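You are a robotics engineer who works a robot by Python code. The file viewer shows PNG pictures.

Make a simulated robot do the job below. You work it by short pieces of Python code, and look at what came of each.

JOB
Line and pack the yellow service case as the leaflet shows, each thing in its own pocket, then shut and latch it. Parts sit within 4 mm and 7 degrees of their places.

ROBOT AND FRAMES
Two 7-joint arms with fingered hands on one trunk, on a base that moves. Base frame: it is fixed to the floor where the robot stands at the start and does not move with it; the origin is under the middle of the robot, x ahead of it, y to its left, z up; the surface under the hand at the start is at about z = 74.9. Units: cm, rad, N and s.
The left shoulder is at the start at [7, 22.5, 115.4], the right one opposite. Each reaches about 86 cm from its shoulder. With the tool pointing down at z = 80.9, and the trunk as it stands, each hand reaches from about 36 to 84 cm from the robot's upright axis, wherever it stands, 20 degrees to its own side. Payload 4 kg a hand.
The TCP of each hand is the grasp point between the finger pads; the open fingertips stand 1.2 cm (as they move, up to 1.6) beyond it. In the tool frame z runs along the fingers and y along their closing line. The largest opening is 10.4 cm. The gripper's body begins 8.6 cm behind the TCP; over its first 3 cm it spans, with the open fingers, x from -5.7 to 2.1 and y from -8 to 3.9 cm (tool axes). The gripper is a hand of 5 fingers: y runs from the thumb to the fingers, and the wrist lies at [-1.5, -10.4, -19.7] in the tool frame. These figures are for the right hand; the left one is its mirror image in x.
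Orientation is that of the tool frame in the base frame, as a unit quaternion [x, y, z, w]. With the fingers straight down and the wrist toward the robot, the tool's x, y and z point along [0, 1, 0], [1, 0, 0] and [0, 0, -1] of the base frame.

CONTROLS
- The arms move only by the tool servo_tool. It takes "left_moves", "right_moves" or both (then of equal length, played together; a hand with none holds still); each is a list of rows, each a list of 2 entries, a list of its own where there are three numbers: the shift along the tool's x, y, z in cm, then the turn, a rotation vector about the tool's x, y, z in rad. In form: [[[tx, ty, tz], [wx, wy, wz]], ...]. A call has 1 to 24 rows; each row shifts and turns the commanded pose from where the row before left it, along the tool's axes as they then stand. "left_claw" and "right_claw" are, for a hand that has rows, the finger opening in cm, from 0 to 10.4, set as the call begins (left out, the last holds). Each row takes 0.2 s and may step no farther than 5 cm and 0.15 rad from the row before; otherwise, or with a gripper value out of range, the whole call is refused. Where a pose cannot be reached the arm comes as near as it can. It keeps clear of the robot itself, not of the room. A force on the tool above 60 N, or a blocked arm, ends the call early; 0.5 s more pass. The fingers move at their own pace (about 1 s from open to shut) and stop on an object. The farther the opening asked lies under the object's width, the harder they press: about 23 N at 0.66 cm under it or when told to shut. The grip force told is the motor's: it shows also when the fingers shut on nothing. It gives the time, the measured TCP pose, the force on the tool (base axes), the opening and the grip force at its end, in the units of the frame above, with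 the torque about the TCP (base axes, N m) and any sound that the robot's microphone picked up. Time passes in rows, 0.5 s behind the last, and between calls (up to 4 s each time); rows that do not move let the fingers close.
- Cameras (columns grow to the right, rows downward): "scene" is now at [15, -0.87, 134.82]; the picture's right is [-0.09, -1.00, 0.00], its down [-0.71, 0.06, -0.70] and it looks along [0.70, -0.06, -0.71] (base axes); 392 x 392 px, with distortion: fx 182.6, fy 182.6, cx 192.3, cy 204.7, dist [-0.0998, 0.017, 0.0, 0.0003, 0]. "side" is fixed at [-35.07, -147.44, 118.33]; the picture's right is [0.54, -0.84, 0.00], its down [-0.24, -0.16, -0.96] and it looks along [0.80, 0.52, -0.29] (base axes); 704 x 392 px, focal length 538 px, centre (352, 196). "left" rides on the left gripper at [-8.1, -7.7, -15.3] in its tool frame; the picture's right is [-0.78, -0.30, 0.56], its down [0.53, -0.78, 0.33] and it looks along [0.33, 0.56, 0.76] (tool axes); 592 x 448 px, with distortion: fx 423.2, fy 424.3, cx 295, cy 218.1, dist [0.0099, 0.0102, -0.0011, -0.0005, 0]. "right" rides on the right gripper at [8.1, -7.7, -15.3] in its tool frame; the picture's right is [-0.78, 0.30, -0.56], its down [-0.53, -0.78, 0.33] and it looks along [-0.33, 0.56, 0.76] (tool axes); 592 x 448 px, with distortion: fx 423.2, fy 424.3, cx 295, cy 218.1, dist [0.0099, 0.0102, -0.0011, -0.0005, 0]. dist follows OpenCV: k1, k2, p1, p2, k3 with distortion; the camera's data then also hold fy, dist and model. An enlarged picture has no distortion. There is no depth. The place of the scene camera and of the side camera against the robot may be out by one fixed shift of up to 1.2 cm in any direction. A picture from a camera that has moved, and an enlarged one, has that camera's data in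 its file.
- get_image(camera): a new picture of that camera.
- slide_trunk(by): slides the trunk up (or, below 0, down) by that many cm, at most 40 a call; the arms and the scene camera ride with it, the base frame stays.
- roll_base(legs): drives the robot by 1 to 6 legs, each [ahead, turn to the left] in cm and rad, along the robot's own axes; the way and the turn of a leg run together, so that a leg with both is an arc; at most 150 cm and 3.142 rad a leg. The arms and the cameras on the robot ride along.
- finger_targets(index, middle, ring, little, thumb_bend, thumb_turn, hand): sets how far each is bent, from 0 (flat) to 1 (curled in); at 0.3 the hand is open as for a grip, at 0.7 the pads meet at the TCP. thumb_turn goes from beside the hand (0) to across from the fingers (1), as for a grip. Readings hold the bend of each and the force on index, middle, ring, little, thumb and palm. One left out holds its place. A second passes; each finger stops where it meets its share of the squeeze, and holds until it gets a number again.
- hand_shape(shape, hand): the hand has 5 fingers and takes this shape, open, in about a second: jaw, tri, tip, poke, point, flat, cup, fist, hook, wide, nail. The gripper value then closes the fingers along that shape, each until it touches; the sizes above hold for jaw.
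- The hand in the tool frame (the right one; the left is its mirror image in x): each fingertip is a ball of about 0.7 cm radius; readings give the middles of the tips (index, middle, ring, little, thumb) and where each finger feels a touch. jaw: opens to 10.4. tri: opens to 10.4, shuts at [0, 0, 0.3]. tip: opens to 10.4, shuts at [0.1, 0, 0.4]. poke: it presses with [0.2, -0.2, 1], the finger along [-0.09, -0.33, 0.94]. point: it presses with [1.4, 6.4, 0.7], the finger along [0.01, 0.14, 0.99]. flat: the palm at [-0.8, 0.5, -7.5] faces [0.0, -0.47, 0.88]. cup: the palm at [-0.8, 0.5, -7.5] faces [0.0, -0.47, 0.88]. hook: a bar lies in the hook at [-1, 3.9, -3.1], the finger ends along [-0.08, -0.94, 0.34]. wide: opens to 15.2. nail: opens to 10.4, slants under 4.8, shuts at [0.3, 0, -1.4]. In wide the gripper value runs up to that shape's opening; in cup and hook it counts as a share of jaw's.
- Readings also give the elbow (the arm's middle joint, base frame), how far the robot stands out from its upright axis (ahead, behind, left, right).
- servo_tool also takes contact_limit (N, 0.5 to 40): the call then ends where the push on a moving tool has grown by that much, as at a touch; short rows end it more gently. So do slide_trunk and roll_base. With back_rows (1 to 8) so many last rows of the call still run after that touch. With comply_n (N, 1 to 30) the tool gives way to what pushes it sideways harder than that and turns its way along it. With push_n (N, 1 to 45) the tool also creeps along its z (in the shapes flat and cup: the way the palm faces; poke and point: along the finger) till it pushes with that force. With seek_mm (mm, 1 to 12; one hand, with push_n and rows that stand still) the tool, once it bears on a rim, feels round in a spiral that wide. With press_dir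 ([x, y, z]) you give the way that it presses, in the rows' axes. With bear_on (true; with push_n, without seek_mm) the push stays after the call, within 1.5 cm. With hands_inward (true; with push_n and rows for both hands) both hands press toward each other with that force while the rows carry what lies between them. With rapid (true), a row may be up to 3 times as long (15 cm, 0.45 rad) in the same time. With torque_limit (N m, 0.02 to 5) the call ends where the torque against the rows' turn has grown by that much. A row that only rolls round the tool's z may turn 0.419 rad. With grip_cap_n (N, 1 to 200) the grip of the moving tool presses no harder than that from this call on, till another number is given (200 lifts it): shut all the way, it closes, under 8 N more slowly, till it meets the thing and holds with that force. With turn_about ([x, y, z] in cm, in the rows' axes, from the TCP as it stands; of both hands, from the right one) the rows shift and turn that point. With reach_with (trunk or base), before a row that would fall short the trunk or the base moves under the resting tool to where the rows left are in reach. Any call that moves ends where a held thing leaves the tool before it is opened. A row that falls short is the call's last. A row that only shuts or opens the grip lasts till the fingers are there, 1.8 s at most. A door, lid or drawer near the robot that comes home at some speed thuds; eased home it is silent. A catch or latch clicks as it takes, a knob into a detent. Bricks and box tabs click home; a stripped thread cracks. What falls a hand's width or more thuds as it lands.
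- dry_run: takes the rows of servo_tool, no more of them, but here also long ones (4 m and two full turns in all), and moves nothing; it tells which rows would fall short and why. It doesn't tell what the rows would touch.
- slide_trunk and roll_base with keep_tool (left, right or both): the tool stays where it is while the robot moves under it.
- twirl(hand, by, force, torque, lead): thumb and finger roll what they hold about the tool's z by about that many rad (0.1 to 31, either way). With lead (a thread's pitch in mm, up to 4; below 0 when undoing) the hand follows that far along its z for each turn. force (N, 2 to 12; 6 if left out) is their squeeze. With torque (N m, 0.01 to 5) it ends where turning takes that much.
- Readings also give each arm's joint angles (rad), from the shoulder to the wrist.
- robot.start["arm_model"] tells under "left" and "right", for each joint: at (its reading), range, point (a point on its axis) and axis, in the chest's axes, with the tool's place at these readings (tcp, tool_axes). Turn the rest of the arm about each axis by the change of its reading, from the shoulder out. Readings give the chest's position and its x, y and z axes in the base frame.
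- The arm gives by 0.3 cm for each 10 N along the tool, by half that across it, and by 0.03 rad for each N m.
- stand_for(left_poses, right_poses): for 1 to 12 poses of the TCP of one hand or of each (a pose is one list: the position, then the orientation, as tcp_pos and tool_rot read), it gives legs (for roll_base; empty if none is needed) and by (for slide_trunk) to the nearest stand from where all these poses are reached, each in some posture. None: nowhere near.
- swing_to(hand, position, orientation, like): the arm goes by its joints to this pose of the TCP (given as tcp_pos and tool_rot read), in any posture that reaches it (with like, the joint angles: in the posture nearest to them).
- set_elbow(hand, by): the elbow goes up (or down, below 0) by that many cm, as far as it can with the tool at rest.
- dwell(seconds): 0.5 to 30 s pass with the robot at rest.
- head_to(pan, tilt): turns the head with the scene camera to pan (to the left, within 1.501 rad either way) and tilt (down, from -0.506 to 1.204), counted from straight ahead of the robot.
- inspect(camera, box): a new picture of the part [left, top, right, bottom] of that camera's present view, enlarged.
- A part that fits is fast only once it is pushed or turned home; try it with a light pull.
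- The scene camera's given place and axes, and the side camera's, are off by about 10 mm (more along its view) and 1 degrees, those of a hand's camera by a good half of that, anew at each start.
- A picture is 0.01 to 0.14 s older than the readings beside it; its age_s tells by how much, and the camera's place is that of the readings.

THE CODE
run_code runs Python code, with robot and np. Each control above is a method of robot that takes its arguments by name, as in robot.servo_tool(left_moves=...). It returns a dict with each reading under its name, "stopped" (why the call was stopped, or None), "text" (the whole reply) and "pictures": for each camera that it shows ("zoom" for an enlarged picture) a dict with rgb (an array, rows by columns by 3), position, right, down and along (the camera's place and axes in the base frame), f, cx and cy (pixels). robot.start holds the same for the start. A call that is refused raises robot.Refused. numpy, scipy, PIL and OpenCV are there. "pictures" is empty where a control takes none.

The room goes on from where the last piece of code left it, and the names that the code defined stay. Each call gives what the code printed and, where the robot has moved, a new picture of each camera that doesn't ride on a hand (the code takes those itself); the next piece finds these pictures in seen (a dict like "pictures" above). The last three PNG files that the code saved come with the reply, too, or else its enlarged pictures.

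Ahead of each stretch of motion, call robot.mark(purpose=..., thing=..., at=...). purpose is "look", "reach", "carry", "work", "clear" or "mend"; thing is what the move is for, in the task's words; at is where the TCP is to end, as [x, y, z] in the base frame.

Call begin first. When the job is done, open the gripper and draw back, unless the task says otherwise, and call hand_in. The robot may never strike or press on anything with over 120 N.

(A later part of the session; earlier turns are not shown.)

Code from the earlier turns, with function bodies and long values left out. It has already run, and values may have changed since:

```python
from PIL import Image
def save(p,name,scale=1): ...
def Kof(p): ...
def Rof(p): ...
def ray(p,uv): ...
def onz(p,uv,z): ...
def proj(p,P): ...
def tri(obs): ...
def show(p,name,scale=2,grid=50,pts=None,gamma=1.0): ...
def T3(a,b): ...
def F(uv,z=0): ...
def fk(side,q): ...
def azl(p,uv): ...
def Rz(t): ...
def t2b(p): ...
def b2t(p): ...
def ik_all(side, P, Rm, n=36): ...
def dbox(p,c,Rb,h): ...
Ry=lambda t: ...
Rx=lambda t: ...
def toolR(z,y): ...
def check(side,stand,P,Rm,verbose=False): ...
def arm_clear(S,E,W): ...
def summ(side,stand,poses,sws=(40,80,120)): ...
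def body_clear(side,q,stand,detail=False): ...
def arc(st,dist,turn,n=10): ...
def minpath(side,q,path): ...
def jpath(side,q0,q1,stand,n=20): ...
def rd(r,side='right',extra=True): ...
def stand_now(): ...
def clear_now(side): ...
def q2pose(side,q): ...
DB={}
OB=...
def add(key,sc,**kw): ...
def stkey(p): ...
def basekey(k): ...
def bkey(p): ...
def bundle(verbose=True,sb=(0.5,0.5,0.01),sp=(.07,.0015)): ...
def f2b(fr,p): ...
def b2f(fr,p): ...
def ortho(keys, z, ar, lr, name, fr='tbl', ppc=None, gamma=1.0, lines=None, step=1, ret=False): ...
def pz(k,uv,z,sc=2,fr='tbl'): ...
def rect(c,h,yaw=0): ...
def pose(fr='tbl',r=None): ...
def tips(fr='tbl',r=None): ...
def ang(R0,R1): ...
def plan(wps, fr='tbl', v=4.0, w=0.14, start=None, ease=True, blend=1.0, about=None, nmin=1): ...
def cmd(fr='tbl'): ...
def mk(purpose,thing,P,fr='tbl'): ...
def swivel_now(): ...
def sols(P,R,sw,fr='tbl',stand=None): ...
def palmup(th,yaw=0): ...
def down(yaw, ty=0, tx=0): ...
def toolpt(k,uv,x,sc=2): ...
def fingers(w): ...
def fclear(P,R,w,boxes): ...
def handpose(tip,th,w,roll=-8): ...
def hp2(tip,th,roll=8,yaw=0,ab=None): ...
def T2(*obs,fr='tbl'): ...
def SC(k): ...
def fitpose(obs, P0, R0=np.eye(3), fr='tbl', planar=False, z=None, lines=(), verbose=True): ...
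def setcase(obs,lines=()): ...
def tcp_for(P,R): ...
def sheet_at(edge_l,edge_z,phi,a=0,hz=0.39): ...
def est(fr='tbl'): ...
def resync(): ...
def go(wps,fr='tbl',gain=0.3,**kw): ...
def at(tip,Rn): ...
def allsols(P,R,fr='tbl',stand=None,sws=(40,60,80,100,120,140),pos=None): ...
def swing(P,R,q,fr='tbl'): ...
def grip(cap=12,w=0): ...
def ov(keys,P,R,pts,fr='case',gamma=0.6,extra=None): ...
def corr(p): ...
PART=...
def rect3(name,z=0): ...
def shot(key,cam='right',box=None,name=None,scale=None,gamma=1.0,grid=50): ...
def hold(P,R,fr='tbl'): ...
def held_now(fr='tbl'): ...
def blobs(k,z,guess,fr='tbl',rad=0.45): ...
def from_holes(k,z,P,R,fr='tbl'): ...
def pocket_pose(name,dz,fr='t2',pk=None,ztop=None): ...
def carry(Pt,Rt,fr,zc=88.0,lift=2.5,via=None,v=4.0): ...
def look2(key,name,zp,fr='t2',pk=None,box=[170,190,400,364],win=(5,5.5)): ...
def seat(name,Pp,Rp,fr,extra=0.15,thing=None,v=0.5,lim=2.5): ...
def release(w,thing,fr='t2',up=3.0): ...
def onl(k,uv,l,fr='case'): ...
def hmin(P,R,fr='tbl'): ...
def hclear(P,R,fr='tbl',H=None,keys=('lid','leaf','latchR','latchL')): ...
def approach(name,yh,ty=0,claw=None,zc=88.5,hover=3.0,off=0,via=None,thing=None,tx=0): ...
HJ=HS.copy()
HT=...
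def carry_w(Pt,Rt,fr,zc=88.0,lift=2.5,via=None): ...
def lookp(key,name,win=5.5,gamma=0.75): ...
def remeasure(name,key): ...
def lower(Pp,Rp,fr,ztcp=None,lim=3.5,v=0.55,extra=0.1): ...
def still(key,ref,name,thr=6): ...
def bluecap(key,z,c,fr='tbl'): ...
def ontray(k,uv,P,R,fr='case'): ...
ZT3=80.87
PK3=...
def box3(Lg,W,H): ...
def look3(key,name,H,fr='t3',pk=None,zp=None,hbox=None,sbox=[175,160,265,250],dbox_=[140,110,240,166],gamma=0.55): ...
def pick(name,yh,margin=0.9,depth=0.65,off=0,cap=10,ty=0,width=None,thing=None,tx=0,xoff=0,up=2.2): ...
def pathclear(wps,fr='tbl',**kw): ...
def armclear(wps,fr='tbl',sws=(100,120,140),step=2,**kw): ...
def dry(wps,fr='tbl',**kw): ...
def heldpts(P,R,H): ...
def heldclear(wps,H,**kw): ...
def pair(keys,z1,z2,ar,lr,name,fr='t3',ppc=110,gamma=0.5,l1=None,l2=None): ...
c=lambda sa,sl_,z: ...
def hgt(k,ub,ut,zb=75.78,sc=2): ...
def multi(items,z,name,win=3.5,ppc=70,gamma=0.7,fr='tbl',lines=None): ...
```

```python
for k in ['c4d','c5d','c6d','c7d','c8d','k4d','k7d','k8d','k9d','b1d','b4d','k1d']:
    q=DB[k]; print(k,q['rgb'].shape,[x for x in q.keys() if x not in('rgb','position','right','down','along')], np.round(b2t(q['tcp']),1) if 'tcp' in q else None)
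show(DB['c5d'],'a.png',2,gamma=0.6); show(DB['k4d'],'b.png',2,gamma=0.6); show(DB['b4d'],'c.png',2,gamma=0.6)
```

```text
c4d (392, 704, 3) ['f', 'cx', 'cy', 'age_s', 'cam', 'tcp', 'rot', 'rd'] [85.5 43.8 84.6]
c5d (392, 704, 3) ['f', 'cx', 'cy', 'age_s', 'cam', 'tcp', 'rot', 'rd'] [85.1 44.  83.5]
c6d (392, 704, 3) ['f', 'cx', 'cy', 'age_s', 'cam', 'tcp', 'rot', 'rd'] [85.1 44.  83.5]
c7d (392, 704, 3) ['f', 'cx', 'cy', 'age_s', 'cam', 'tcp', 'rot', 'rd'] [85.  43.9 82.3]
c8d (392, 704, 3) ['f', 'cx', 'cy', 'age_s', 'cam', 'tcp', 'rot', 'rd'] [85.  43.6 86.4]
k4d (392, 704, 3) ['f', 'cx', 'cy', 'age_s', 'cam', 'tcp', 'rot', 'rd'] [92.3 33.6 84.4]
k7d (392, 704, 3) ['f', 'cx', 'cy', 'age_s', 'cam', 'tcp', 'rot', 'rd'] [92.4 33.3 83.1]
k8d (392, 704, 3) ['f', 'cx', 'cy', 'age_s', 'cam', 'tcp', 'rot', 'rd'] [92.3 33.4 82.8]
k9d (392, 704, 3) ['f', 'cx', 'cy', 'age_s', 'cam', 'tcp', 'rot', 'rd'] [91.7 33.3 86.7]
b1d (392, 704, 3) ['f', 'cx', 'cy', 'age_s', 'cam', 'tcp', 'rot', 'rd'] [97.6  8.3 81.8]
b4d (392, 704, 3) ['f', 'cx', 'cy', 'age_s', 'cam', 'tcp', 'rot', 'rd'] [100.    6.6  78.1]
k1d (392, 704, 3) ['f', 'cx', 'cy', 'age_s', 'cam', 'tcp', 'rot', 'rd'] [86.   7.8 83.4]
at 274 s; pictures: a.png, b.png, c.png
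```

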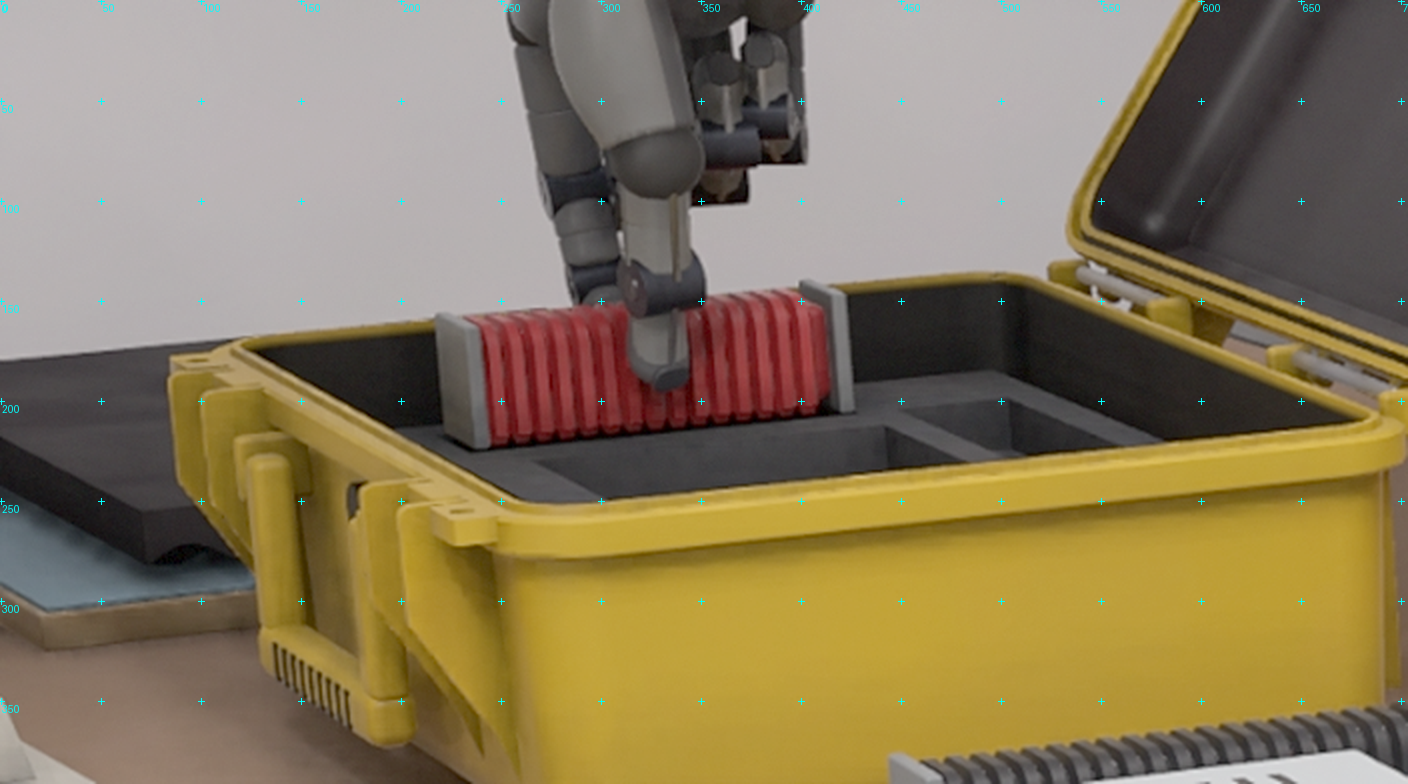

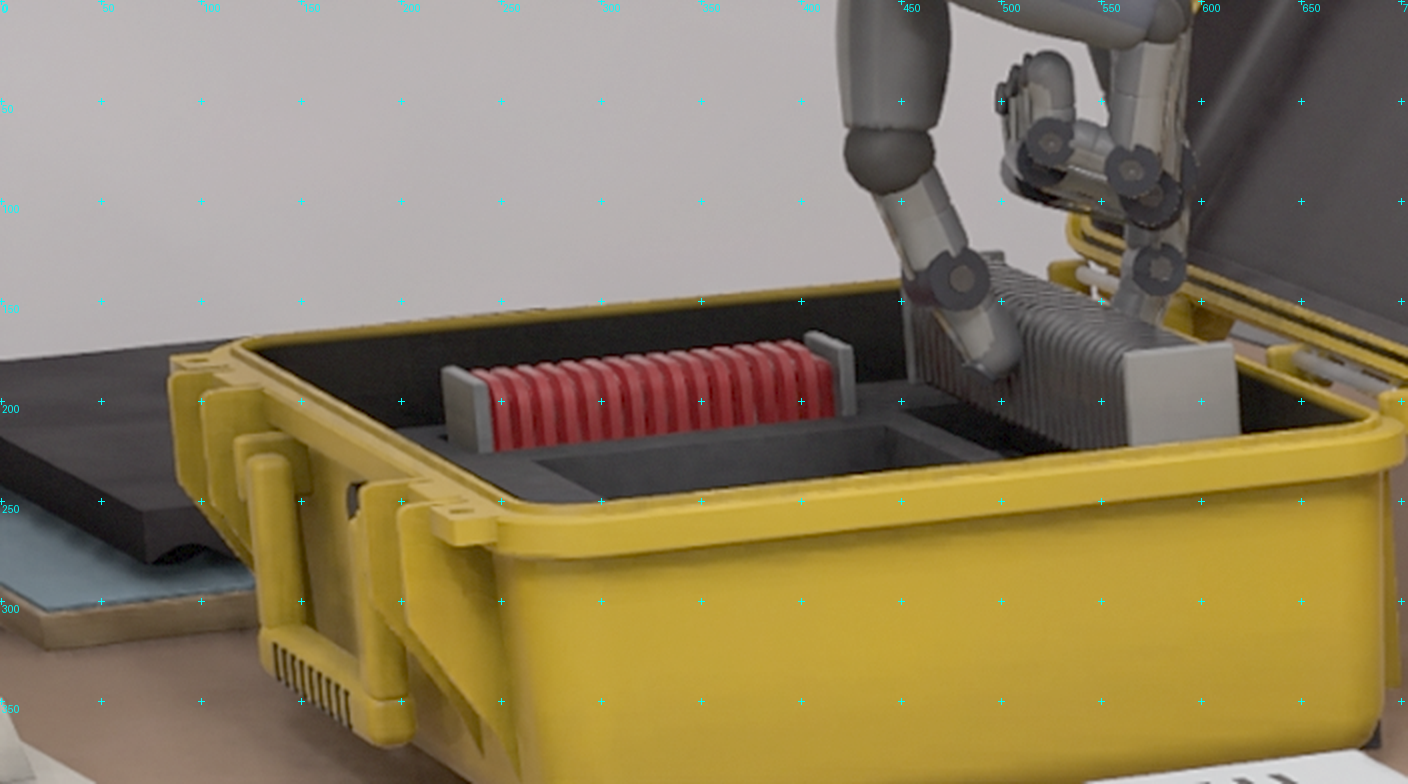

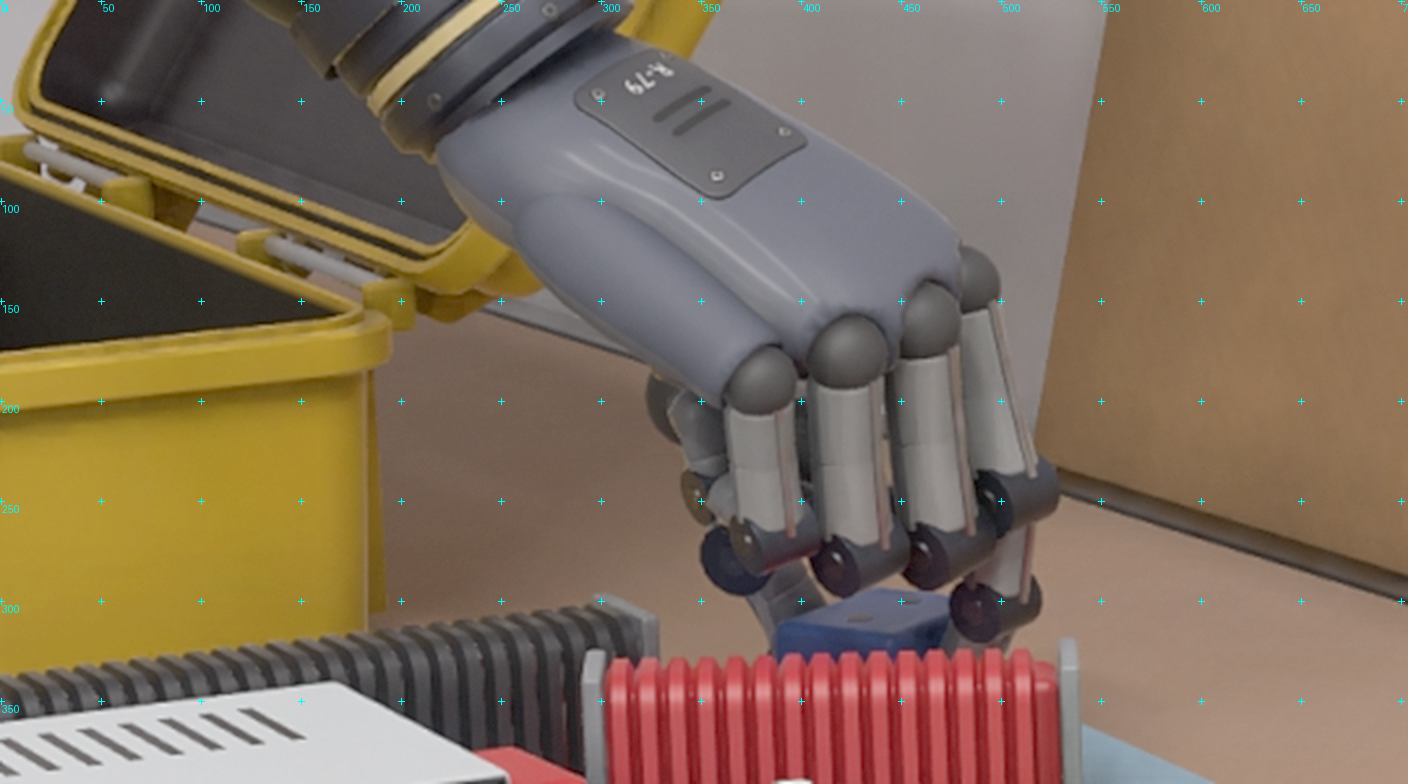

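```python
for uv,n,x in [((990,350),'thumb ball',0),((962,280),'IP',-1.0),((890,152),'MCP',0),((1160,270),'DIP',-0.85)]:
    q=DB['k4d']; Pt=b2f('case',q['tcp']); X=onl('k4d',uv,Pt[1]+x); print(n,X-Pt)
print(DB['k4d']['rd'] if not isinstance(DB['k4d']['rd'],dict) else {k:DB['k4d']['rd'][k] for k in ('right_fingertips','right_gripper_width')})
P,R0=est(); R=down(-2.7); Pe=np.array([87.68,-1.35,78.22+3.3])
w=[([85.4,27,88],R0),([87.2,10,86.5],R),([Pe[0],Pe[1]+0.5,Pe[2]+2],R),(Pe,R)]
dry(w); print(pathclear(w))
print(robot.start['arm_model']['right'])
```

```text
thumb ball [-1.75 -0.   -0.65]
IP [-2.67 -1.    1.37]
MCP [-3.95 -0.    4.58]
DIP [ 2.57 -0.85  1.14]
{'right_fingertips': [[-0.02, 1.83, 0.46], [-0.83, -0.19, -5.92], [-2.51, -0.46, -6.48], [-3.76, -0.47, -6.91], [0.1, -1.76, 0.19]], 'right_gripper_width': 2.35}
11 every row is in reach

(11, {'lid': (6.6, 0), 'leaf': (9.9, 7), 'latchR': (19.5, 5), 'latchL': (22.4, 5)})
{'at': [0.86917, 1.09589, -0.59446, 2.315, -2.13454, 1.65056, -2.22529], 'range': [[-1.15192, 2.96706], [-0.40143, 2.56563], [-2.56563, 2.56563], [0.03491, 2.51327], [-2.86234, 2.86234], [-2.00713, 2.00713], [-3.00197, 3.00197]], 'point': [[6.98, -15.49, 0.01], [6.98, -22.49, 0.01], [10.44, -31.3, -2.91], [20.34, -51.33, -9.1], [26.42, -44.45, -4.86], [35.63, -27.78, 4.18], [38.94, -27.78, -0.21]], 'axis': [[0.0, -1.0, 0.0001], [-0.6453, 0.0, -0.7639], [0.3493, -0.8894, -0.295], [-0.2014, -0.3787, 0.9033], [0.4366, 0.7908, 0.4289], [-0.6335, 0.6087, -0.4776], [0.6019, -0.0001, -0.7985]], 'slides': [False, False, False, False, False, False, False], 'tcp': [46.07, -26.28, -15.54], 'tool_axes': [[0.0001, 1.0, -0.0001], [1.0, -0.0001, 0.0001], [0.0001, -0.0001, -1.0]]}
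at 274 s; pictures: scene, side
```

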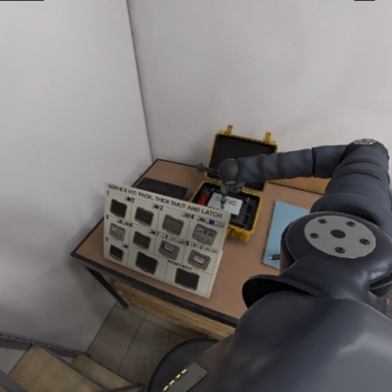

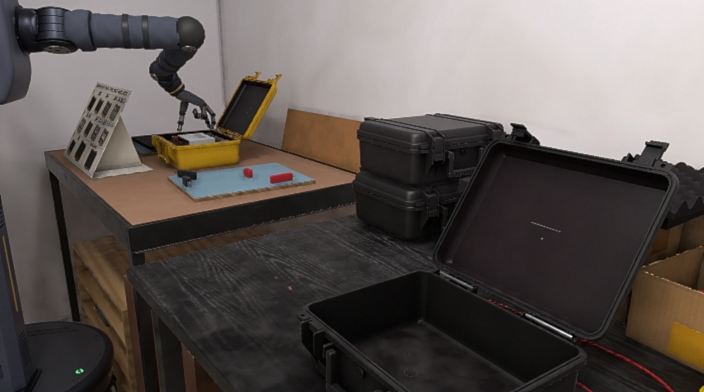

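```python
mk('reach','red USB stick',[87.68,-1.35,78.05])
r=rd(robot.hand_shape(shape='tip',hand='right'))
r=go(w,claw=2.9,grip_cap_n=10)
lookp('ur1','usbR',win=3.5); shot('ur1d','side',box=[165,150,305,205],name='c.png',gamma=0.7)
```

```text
t 274.9 stop None | tcp [91.48  3.48 87.18] tbl [85.13 33.67 87.18] F [0.2, -0.2, 0.1] T [0.01, 0.02, 0.01] w 9.54 gf 0.1
   q [1.223, 1.587, -1.627, 2.004, 0.728, -1.328, 1.871] elb [ 73.68   3.62 118.23] chest [24.45, 10.7, 119.02] ff [0.0, 0.0, 0.0, 0.0, 0.1, 0.1] clear {'leaf': (8.3, 9.9), 'lid': (27.9, 8.2), 'case': (20.1, 2.7)}
t 277.6 stop None | tcp [ 82.37 -30.29  81.53] tbl [87.75 -1.21 81.53] F [-0.8, 0.6, 0.9] T [0.0, 0.01, -0.01] w 2.73 gf 0.1
   q [1.23, 2.272, -2.14, 1.819, 0.475, -0.422, 1.669] elb [ 59.37 -12.45 124.57] chest [24.46, 10.7, 118.97] ff [0.0, 0.0, 0.1, 0.0, 0.1, 0.0] clear {'table': (22.9, 5.5)}
   rows 11 tbl [87.75 -1.21 81.53] err [0.07 0.14 0.01] rot err [-0.07 -0.09 -0.23]
at 278 s; pictures: scene, side, a.png, b.png, c.png
```

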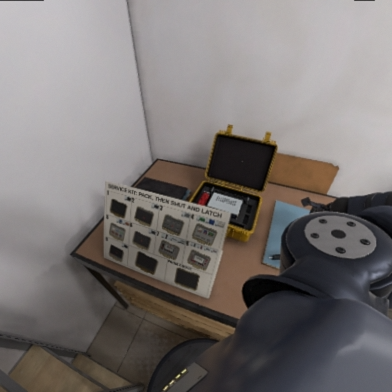

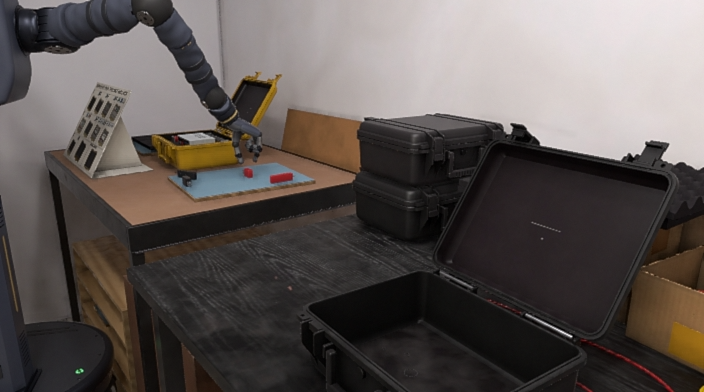

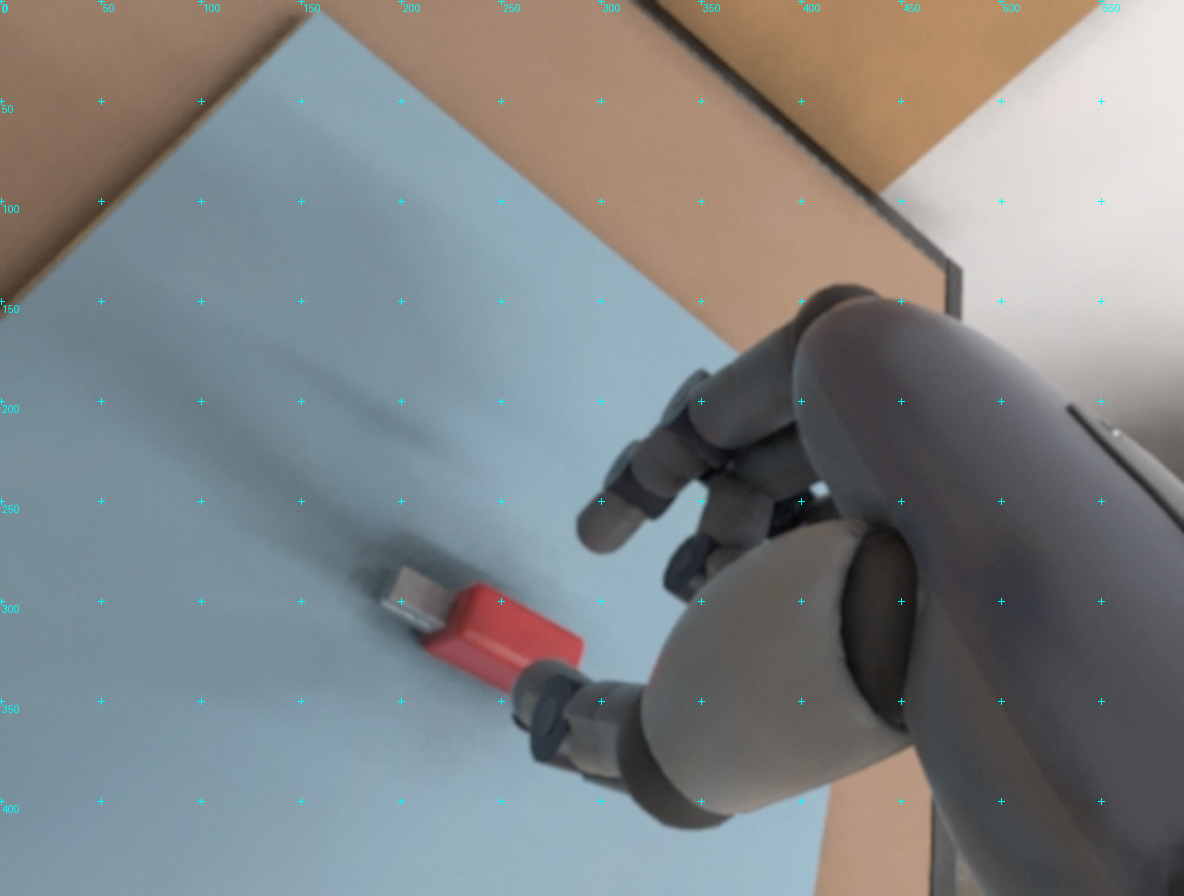

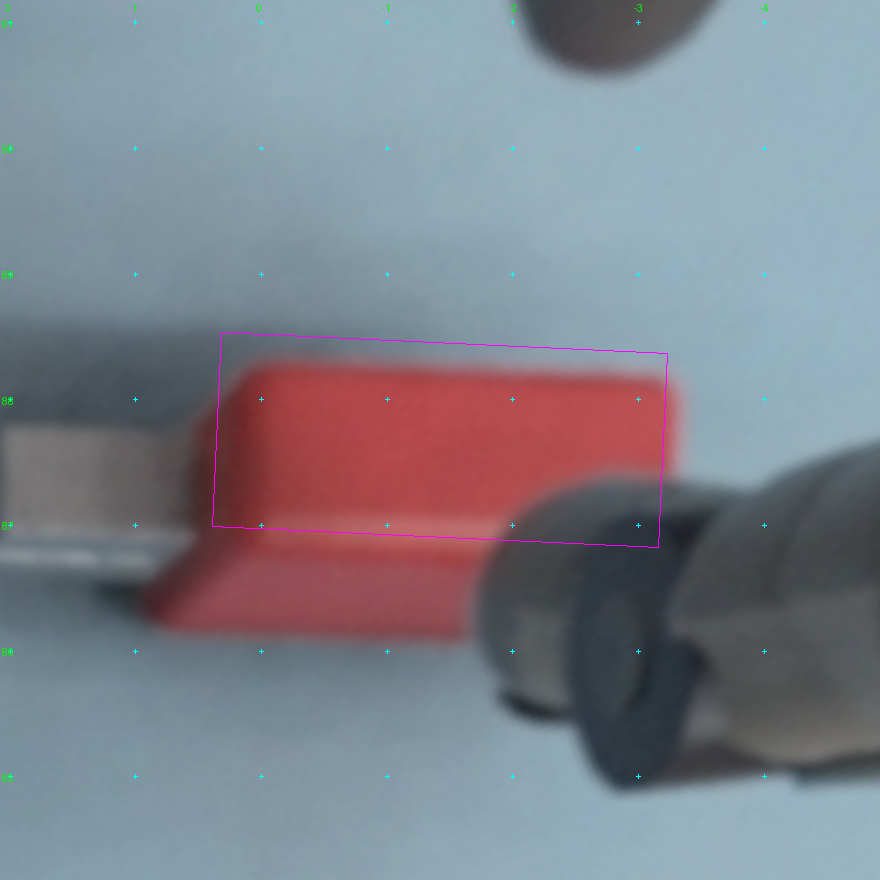

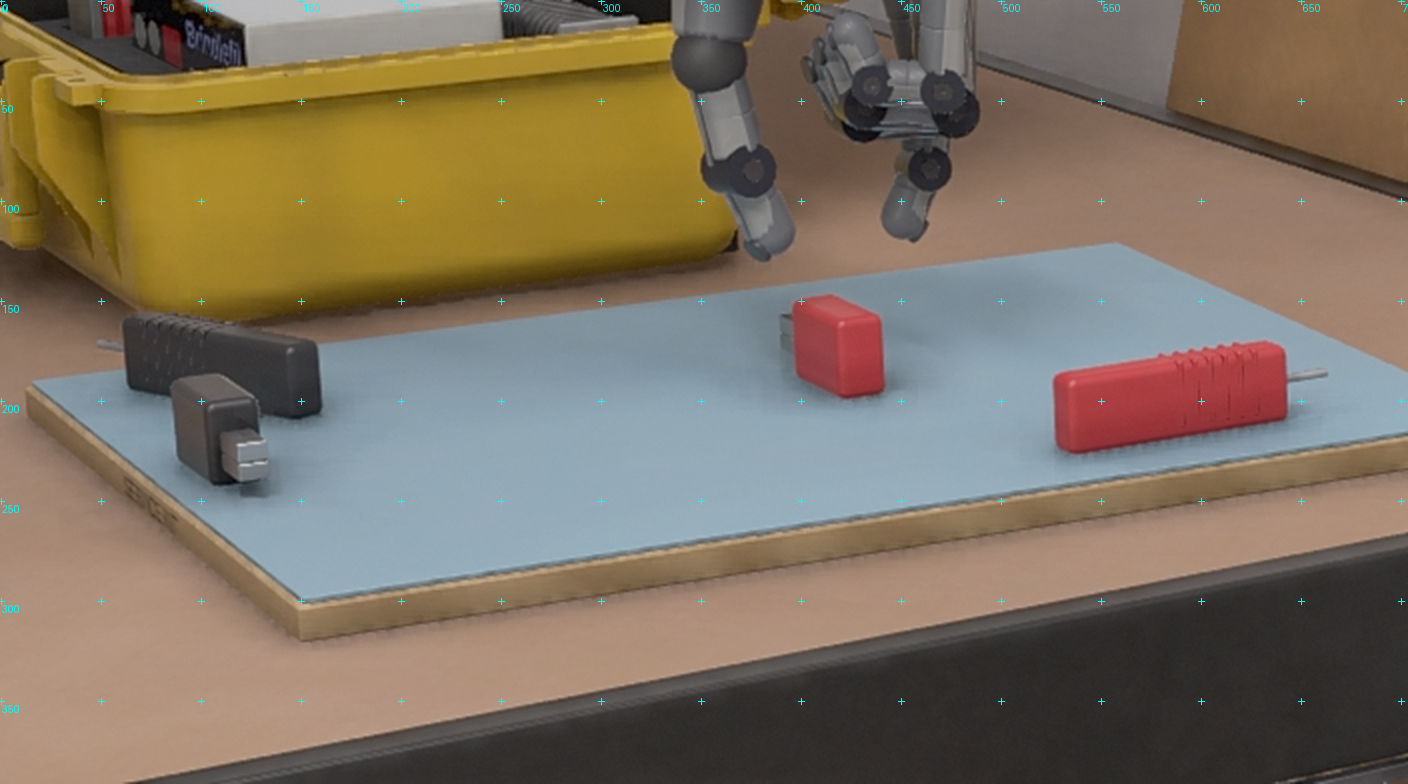

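```python
PART['usbR'].update(c=(87.52,-1.58),hd=88.0)
ok=pick('usbR',-2.0,margin=1.3,depth=0.55,off=0.15,cap=10,thing='red USB stick',up=1.8)
shot('ur2',box=[150,180,400,400],name='a.png',gamma=0.7); shot('ur2d','side',box=[215,150,285,190],name='b.png',gamma=0.7)
```

```text
t 279.6 stop None | tcp [ 81.79 -30.4   78.01] tbl [87.24 -1.51 78.01] F [-0.1, 0.3, -0.9] T [0.02, 0.02, -0.03] w 2.73 gf 0.1
   rows 5 tbl [87.24 -1.51 78.01] err [-0.28 -0.08  0.01] rot err [-0.16 -0.02 -0.36]
t 281.1 stop None | tcp [ 81.79 -30.43  78.03] tbl [87.25 -1.53 78.03] F [-0.6, 0.1, 0.5] T [0.02, 0.02, -0.01] w 1.18 gf 10.3
   q [1.381, 2.255, -2.278, 1.759, 0.377, -0.426, 1.691] elb [ 59.45 -12.78 121.5 ] chest [24.44, 10.69, 118.97] ff [9.0, 0.0, 0.1, 0.0, 9.2, 0.1] clear {'table': (19.5, 2.0)}
   right_touch [[0.12, 0.56, 0.4], None, None, None, [0.0, -1.01, 0.19]]
   tips [[0.1, 1.1, 0.36], [-0.92, -0.33, -5.25], [-2.51, -0.74, -6.13], [-3.59, -0.8, -6.68], [0.01, -1.51, 0.3]]
at 281 s; pictures: scene, side, a.png, b.png
```

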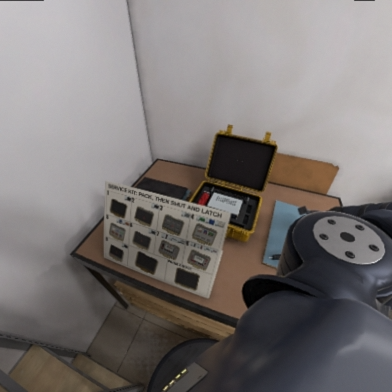

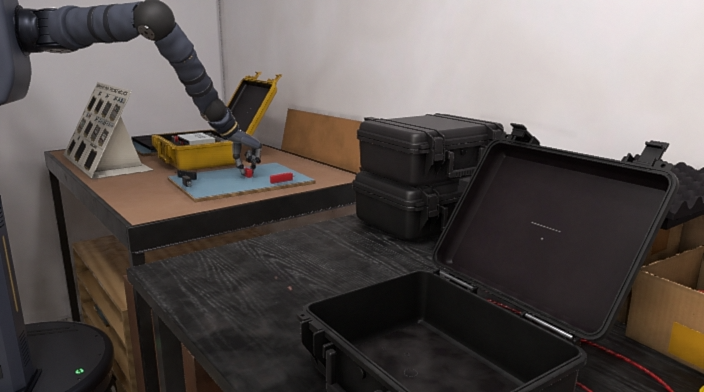

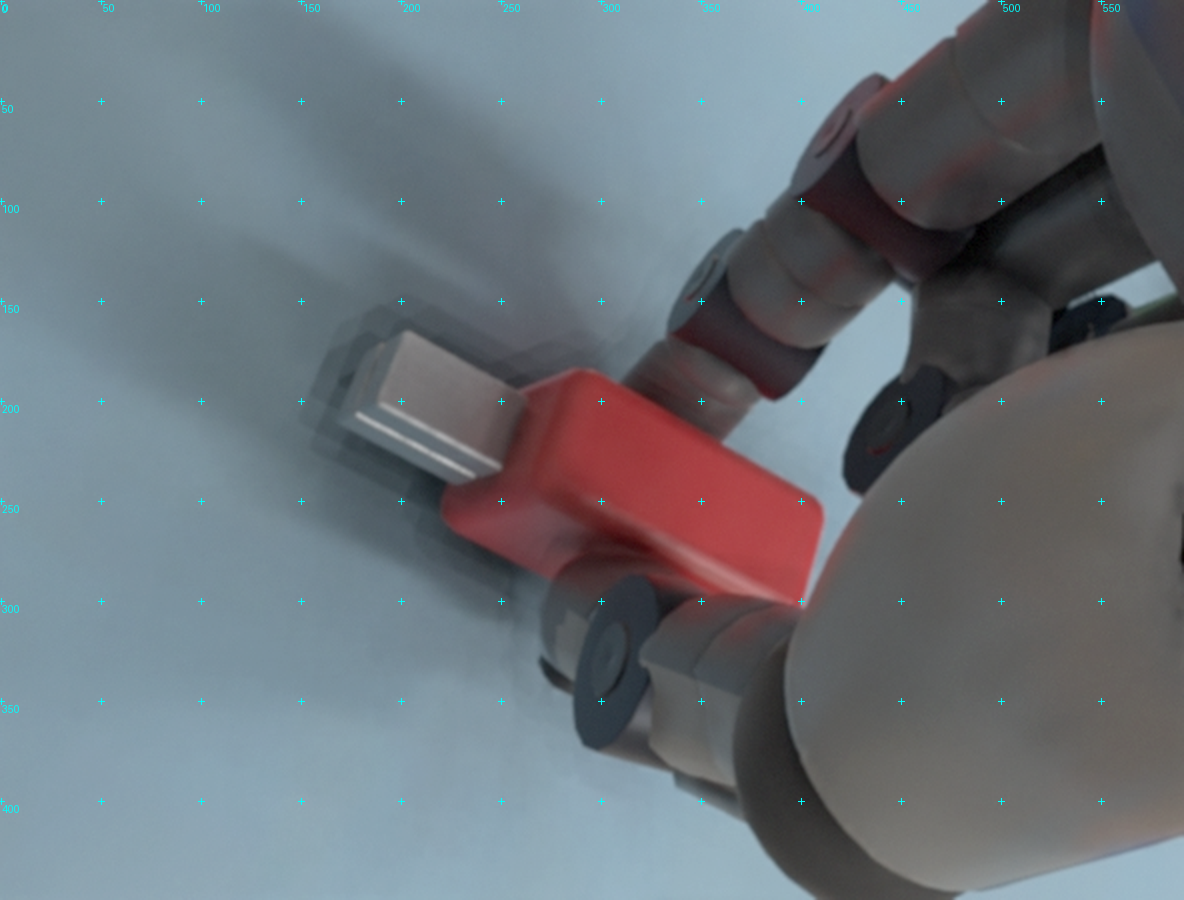

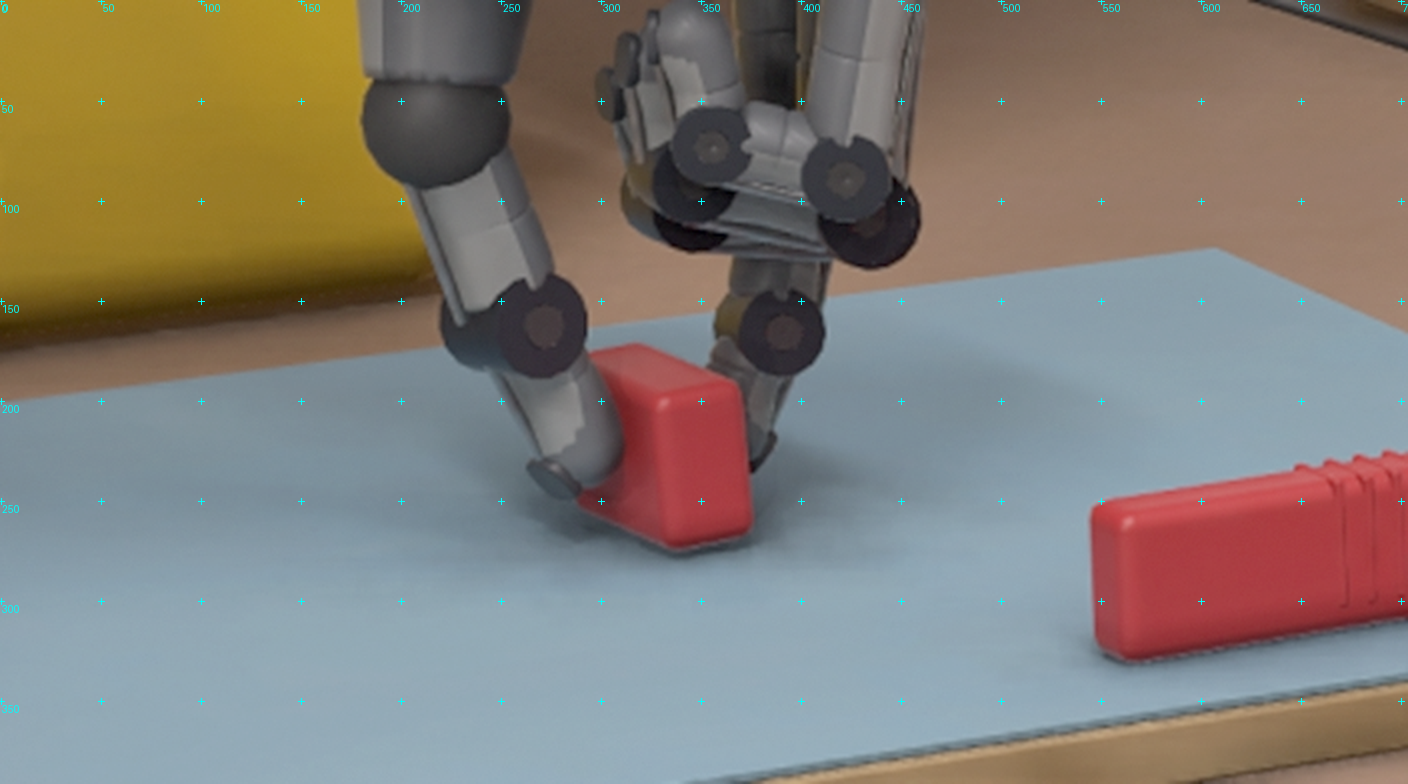

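```python
Pp=np.array([2.55,-10.2,ZT3+0.6+2.44]); Rp=Rz(np.radians(-90)); Pt,Rt=tcp_for(Pp,Rp); print(Pt)
w=carry_w(Pt,Rt,'t3',zc=88.0,lift=2.5,via=[87.6,9.0]); print([np.round(x[0],1) for x in w])
dry(w); print(pathclear(w)); heldclear(w,2.44); armclear(w)
```

```text
[  2.67 -10.12  83.69]
[array([87.4, -1.5, 80.5]), array([87.6,  9. , 88. ]), array([87.3, 23.6, 87.5]), array([87.3, 23.6, 83.7])]
14 every row is in reach

(14, {'lid': (6.6, 6), 'leaf': (16.4, 7), 'latchR': (12.2, 6), 'latchL': (14.4, 6)})
[(20.9, 19.3), (20.4, 19.1), (18.8, 17.6), (17.1, 15.8), (15.5, 13.9), (14.0, 12.1), (12.4, 10.4), (10.8, 8.5), (9.2, 6.4), (7.9, 4.2), (7.0, 2.3), (6.8, 1.9), (7.0, 1.5), (7.1, -0.1), (7.1, -2.0)]
   [87.0, -1.0, 78.0] 44 {100: (19.3, 0.9), 120: (19.3, 1.4), 140: (19.3, 2.0)}
   [87.0, 0.0, 82.0] 41 {100: (22.9, 1.2), 120: (22.9, 1.5), 140: (22.9, 2.0)}
   [88.0, 4.0, 84.0] 39 {100: (21.0, 1.6), 120: (21.0, 1.9), 140: (21.0, 2.2)}
   [88.0, 7.0, 87.0] 38 {100: (18.4, 1.9), 120: (18.4, 2.1), 140: (18.4, 2.3)}
   [88.0, 12.0, 88.0] 40 {100: (16.1, 2.2), 120: (16.1, 2.4), 140: (16.1, 2.5)}
   [87.0, 17.0, 88.0] 43 {100: (15.9, 2.5), 120: (16.2, 2.6), 140: (16.3, 2.7)}
   [87.0, 22.0, 87.0] 47 {100: (16.3, 2.8), 120: (17.3, 2.8), 140: (17.7, 2.8)}
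   [87.0, 24.0, 84.0] 50 {100: (15.2, 2.9), 120: (16.2, 2.9), 140: (16.2, 2.9)}
   [87.0, 24.0, 84.0] 50 {100: (15.2, 2.9), 120: (16.2, 2.9), 140: (16.2, 2.9)}
at 281 s; pictures: scene, side
```

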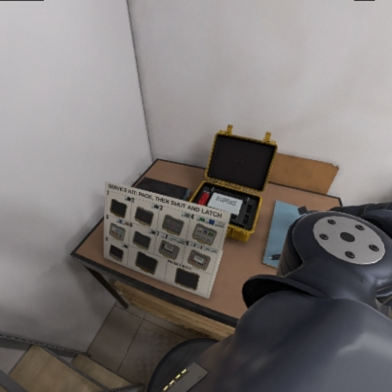

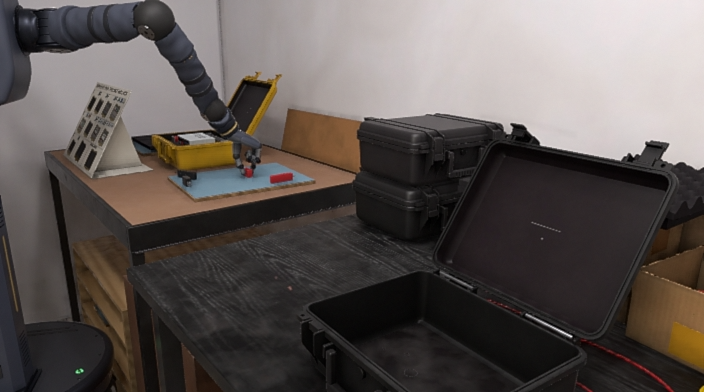

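```python
mk('carry','red USB stick',[2.67,-10.12,82.5],'t3')
r=go(w,v=[2.5,4,4,2.2])
look3('ur3','usbR',2.44,hbox=[130,150,430,400],sbox=[205,190,265,245],dbox_=[185,110,245,150])
```

```text
t 284.6 stop None | tcp [90.03 -6.66 83.81] tbl [87.13 23.62 83.81] F [0.4, 0.6, -0.1] T [0.01, -0.02, -0.04] w 1.13 gf 9.9
   q [1.354, 1.421, -1.824, 1.491, 1.41, -1.73, 2.89] elb [ 74.99   8.98 117.6 ] chest [24.36, 10.65, 119.54] ff [9.0, 0.0, 0.0, 0.0, 9.0, 0.0] clear {'lid': (16.6, 7.0), 'table': (25.2, 7.8), 'case': (16.7, -0.7)}
   right_touch [[0.12, 0.66, 0.43], None, None, None, [-0.06, -0.92, 0.15]]
   rows 16 tbl [87.13 23.62 83.81] err [-0.19 -0.    0.12] rot err [-0.27  0.26  0.17]
held [  2.49 -10.2   83.95] [ -0.12  -0.01 -89.95]
at 285 s; pictures: scene, side, a.png, b.png, c.png
```

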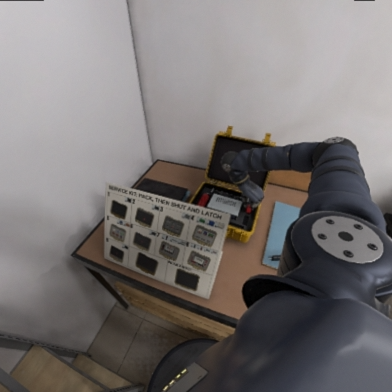

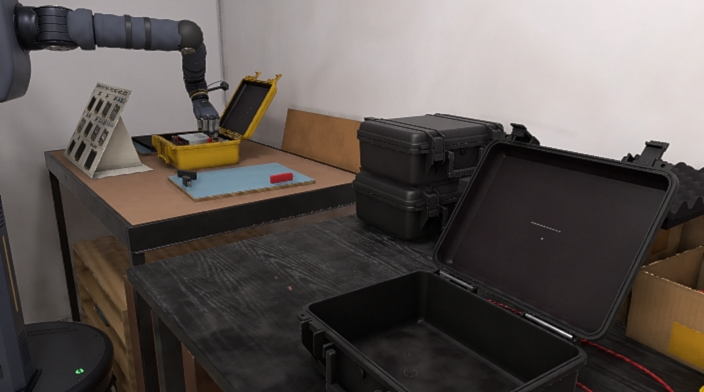

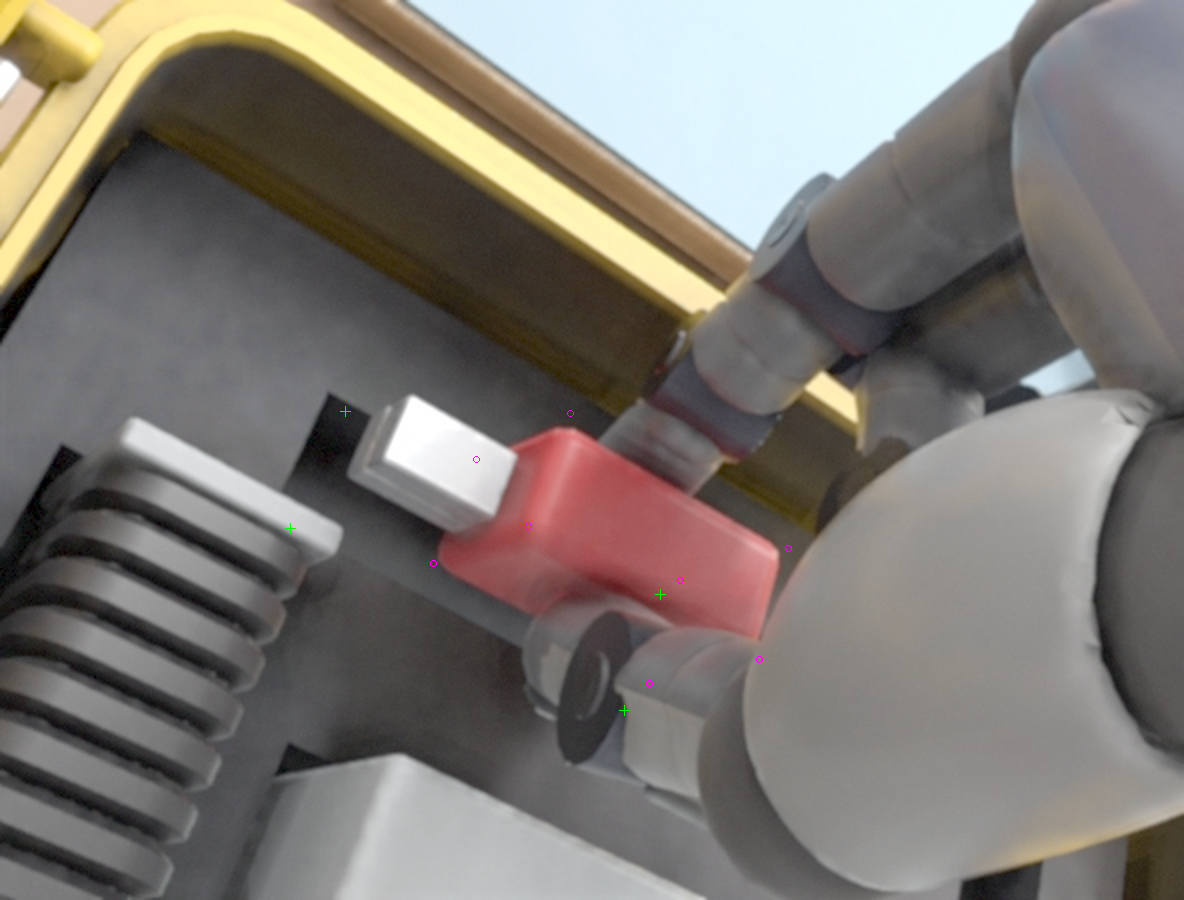

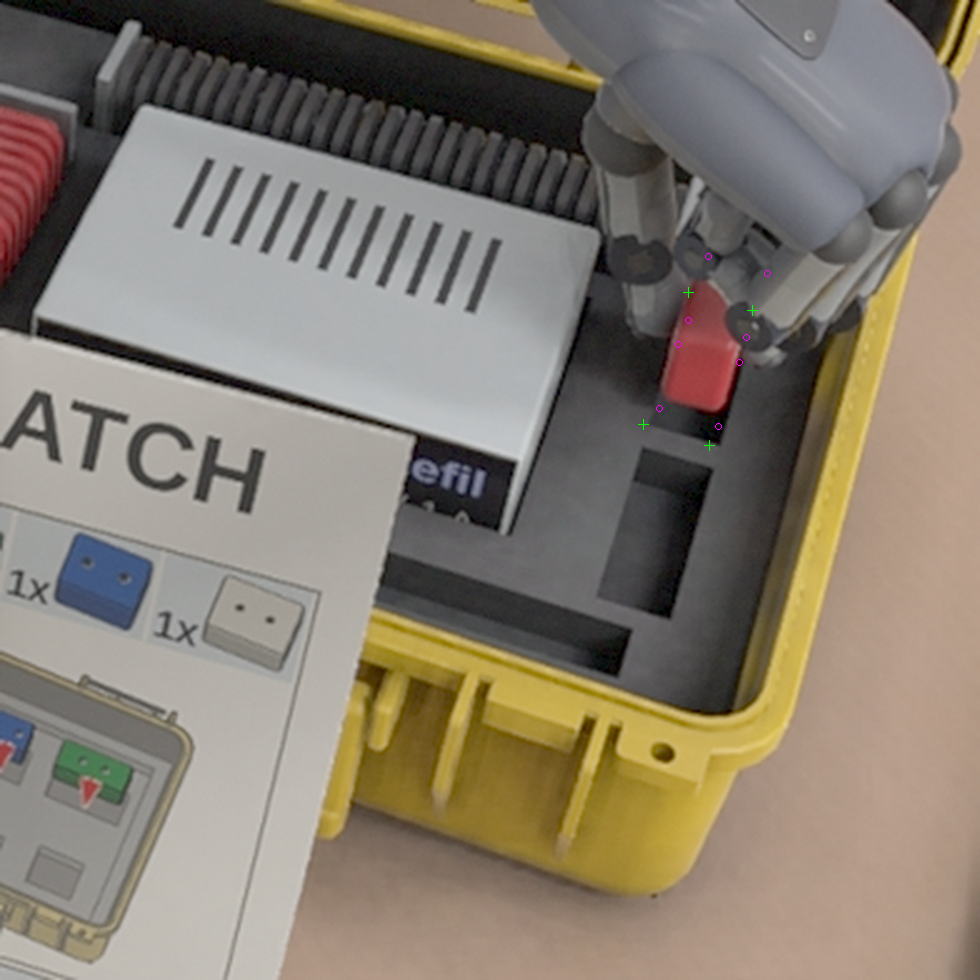

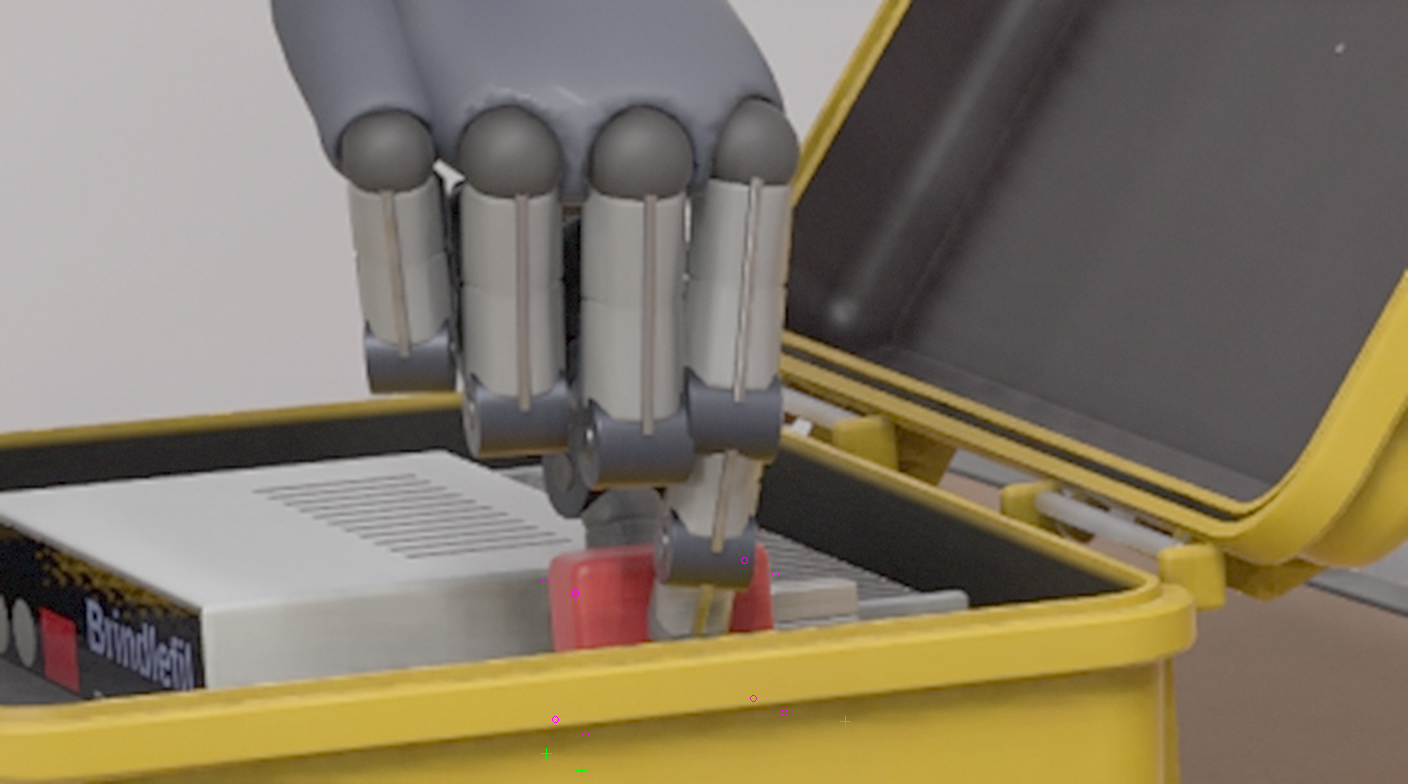

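```python
shot('ur4',box=[195,235,335,340],name='a.png',gamma=0.5); shot('ur4s','scene',box=[228,200,258,230],name='b.png',gamma=0.5); print(SC('ur4'),SC('ur4s'))
pair(['ur3'],ZT3,ZT3+0.7,(-1,8),(-14,-7),'c.png',ppc=90,l1=[rect(PK3['usbR'],np.array(PK3['usbR'][2:])/2)])
import os
for f in('t1.png','t2.png'):
    if os.path.exists(f): os.remove(f)
```

```text
2 2.5
at 285 s; pictures: a.png, b.png, c.png
```

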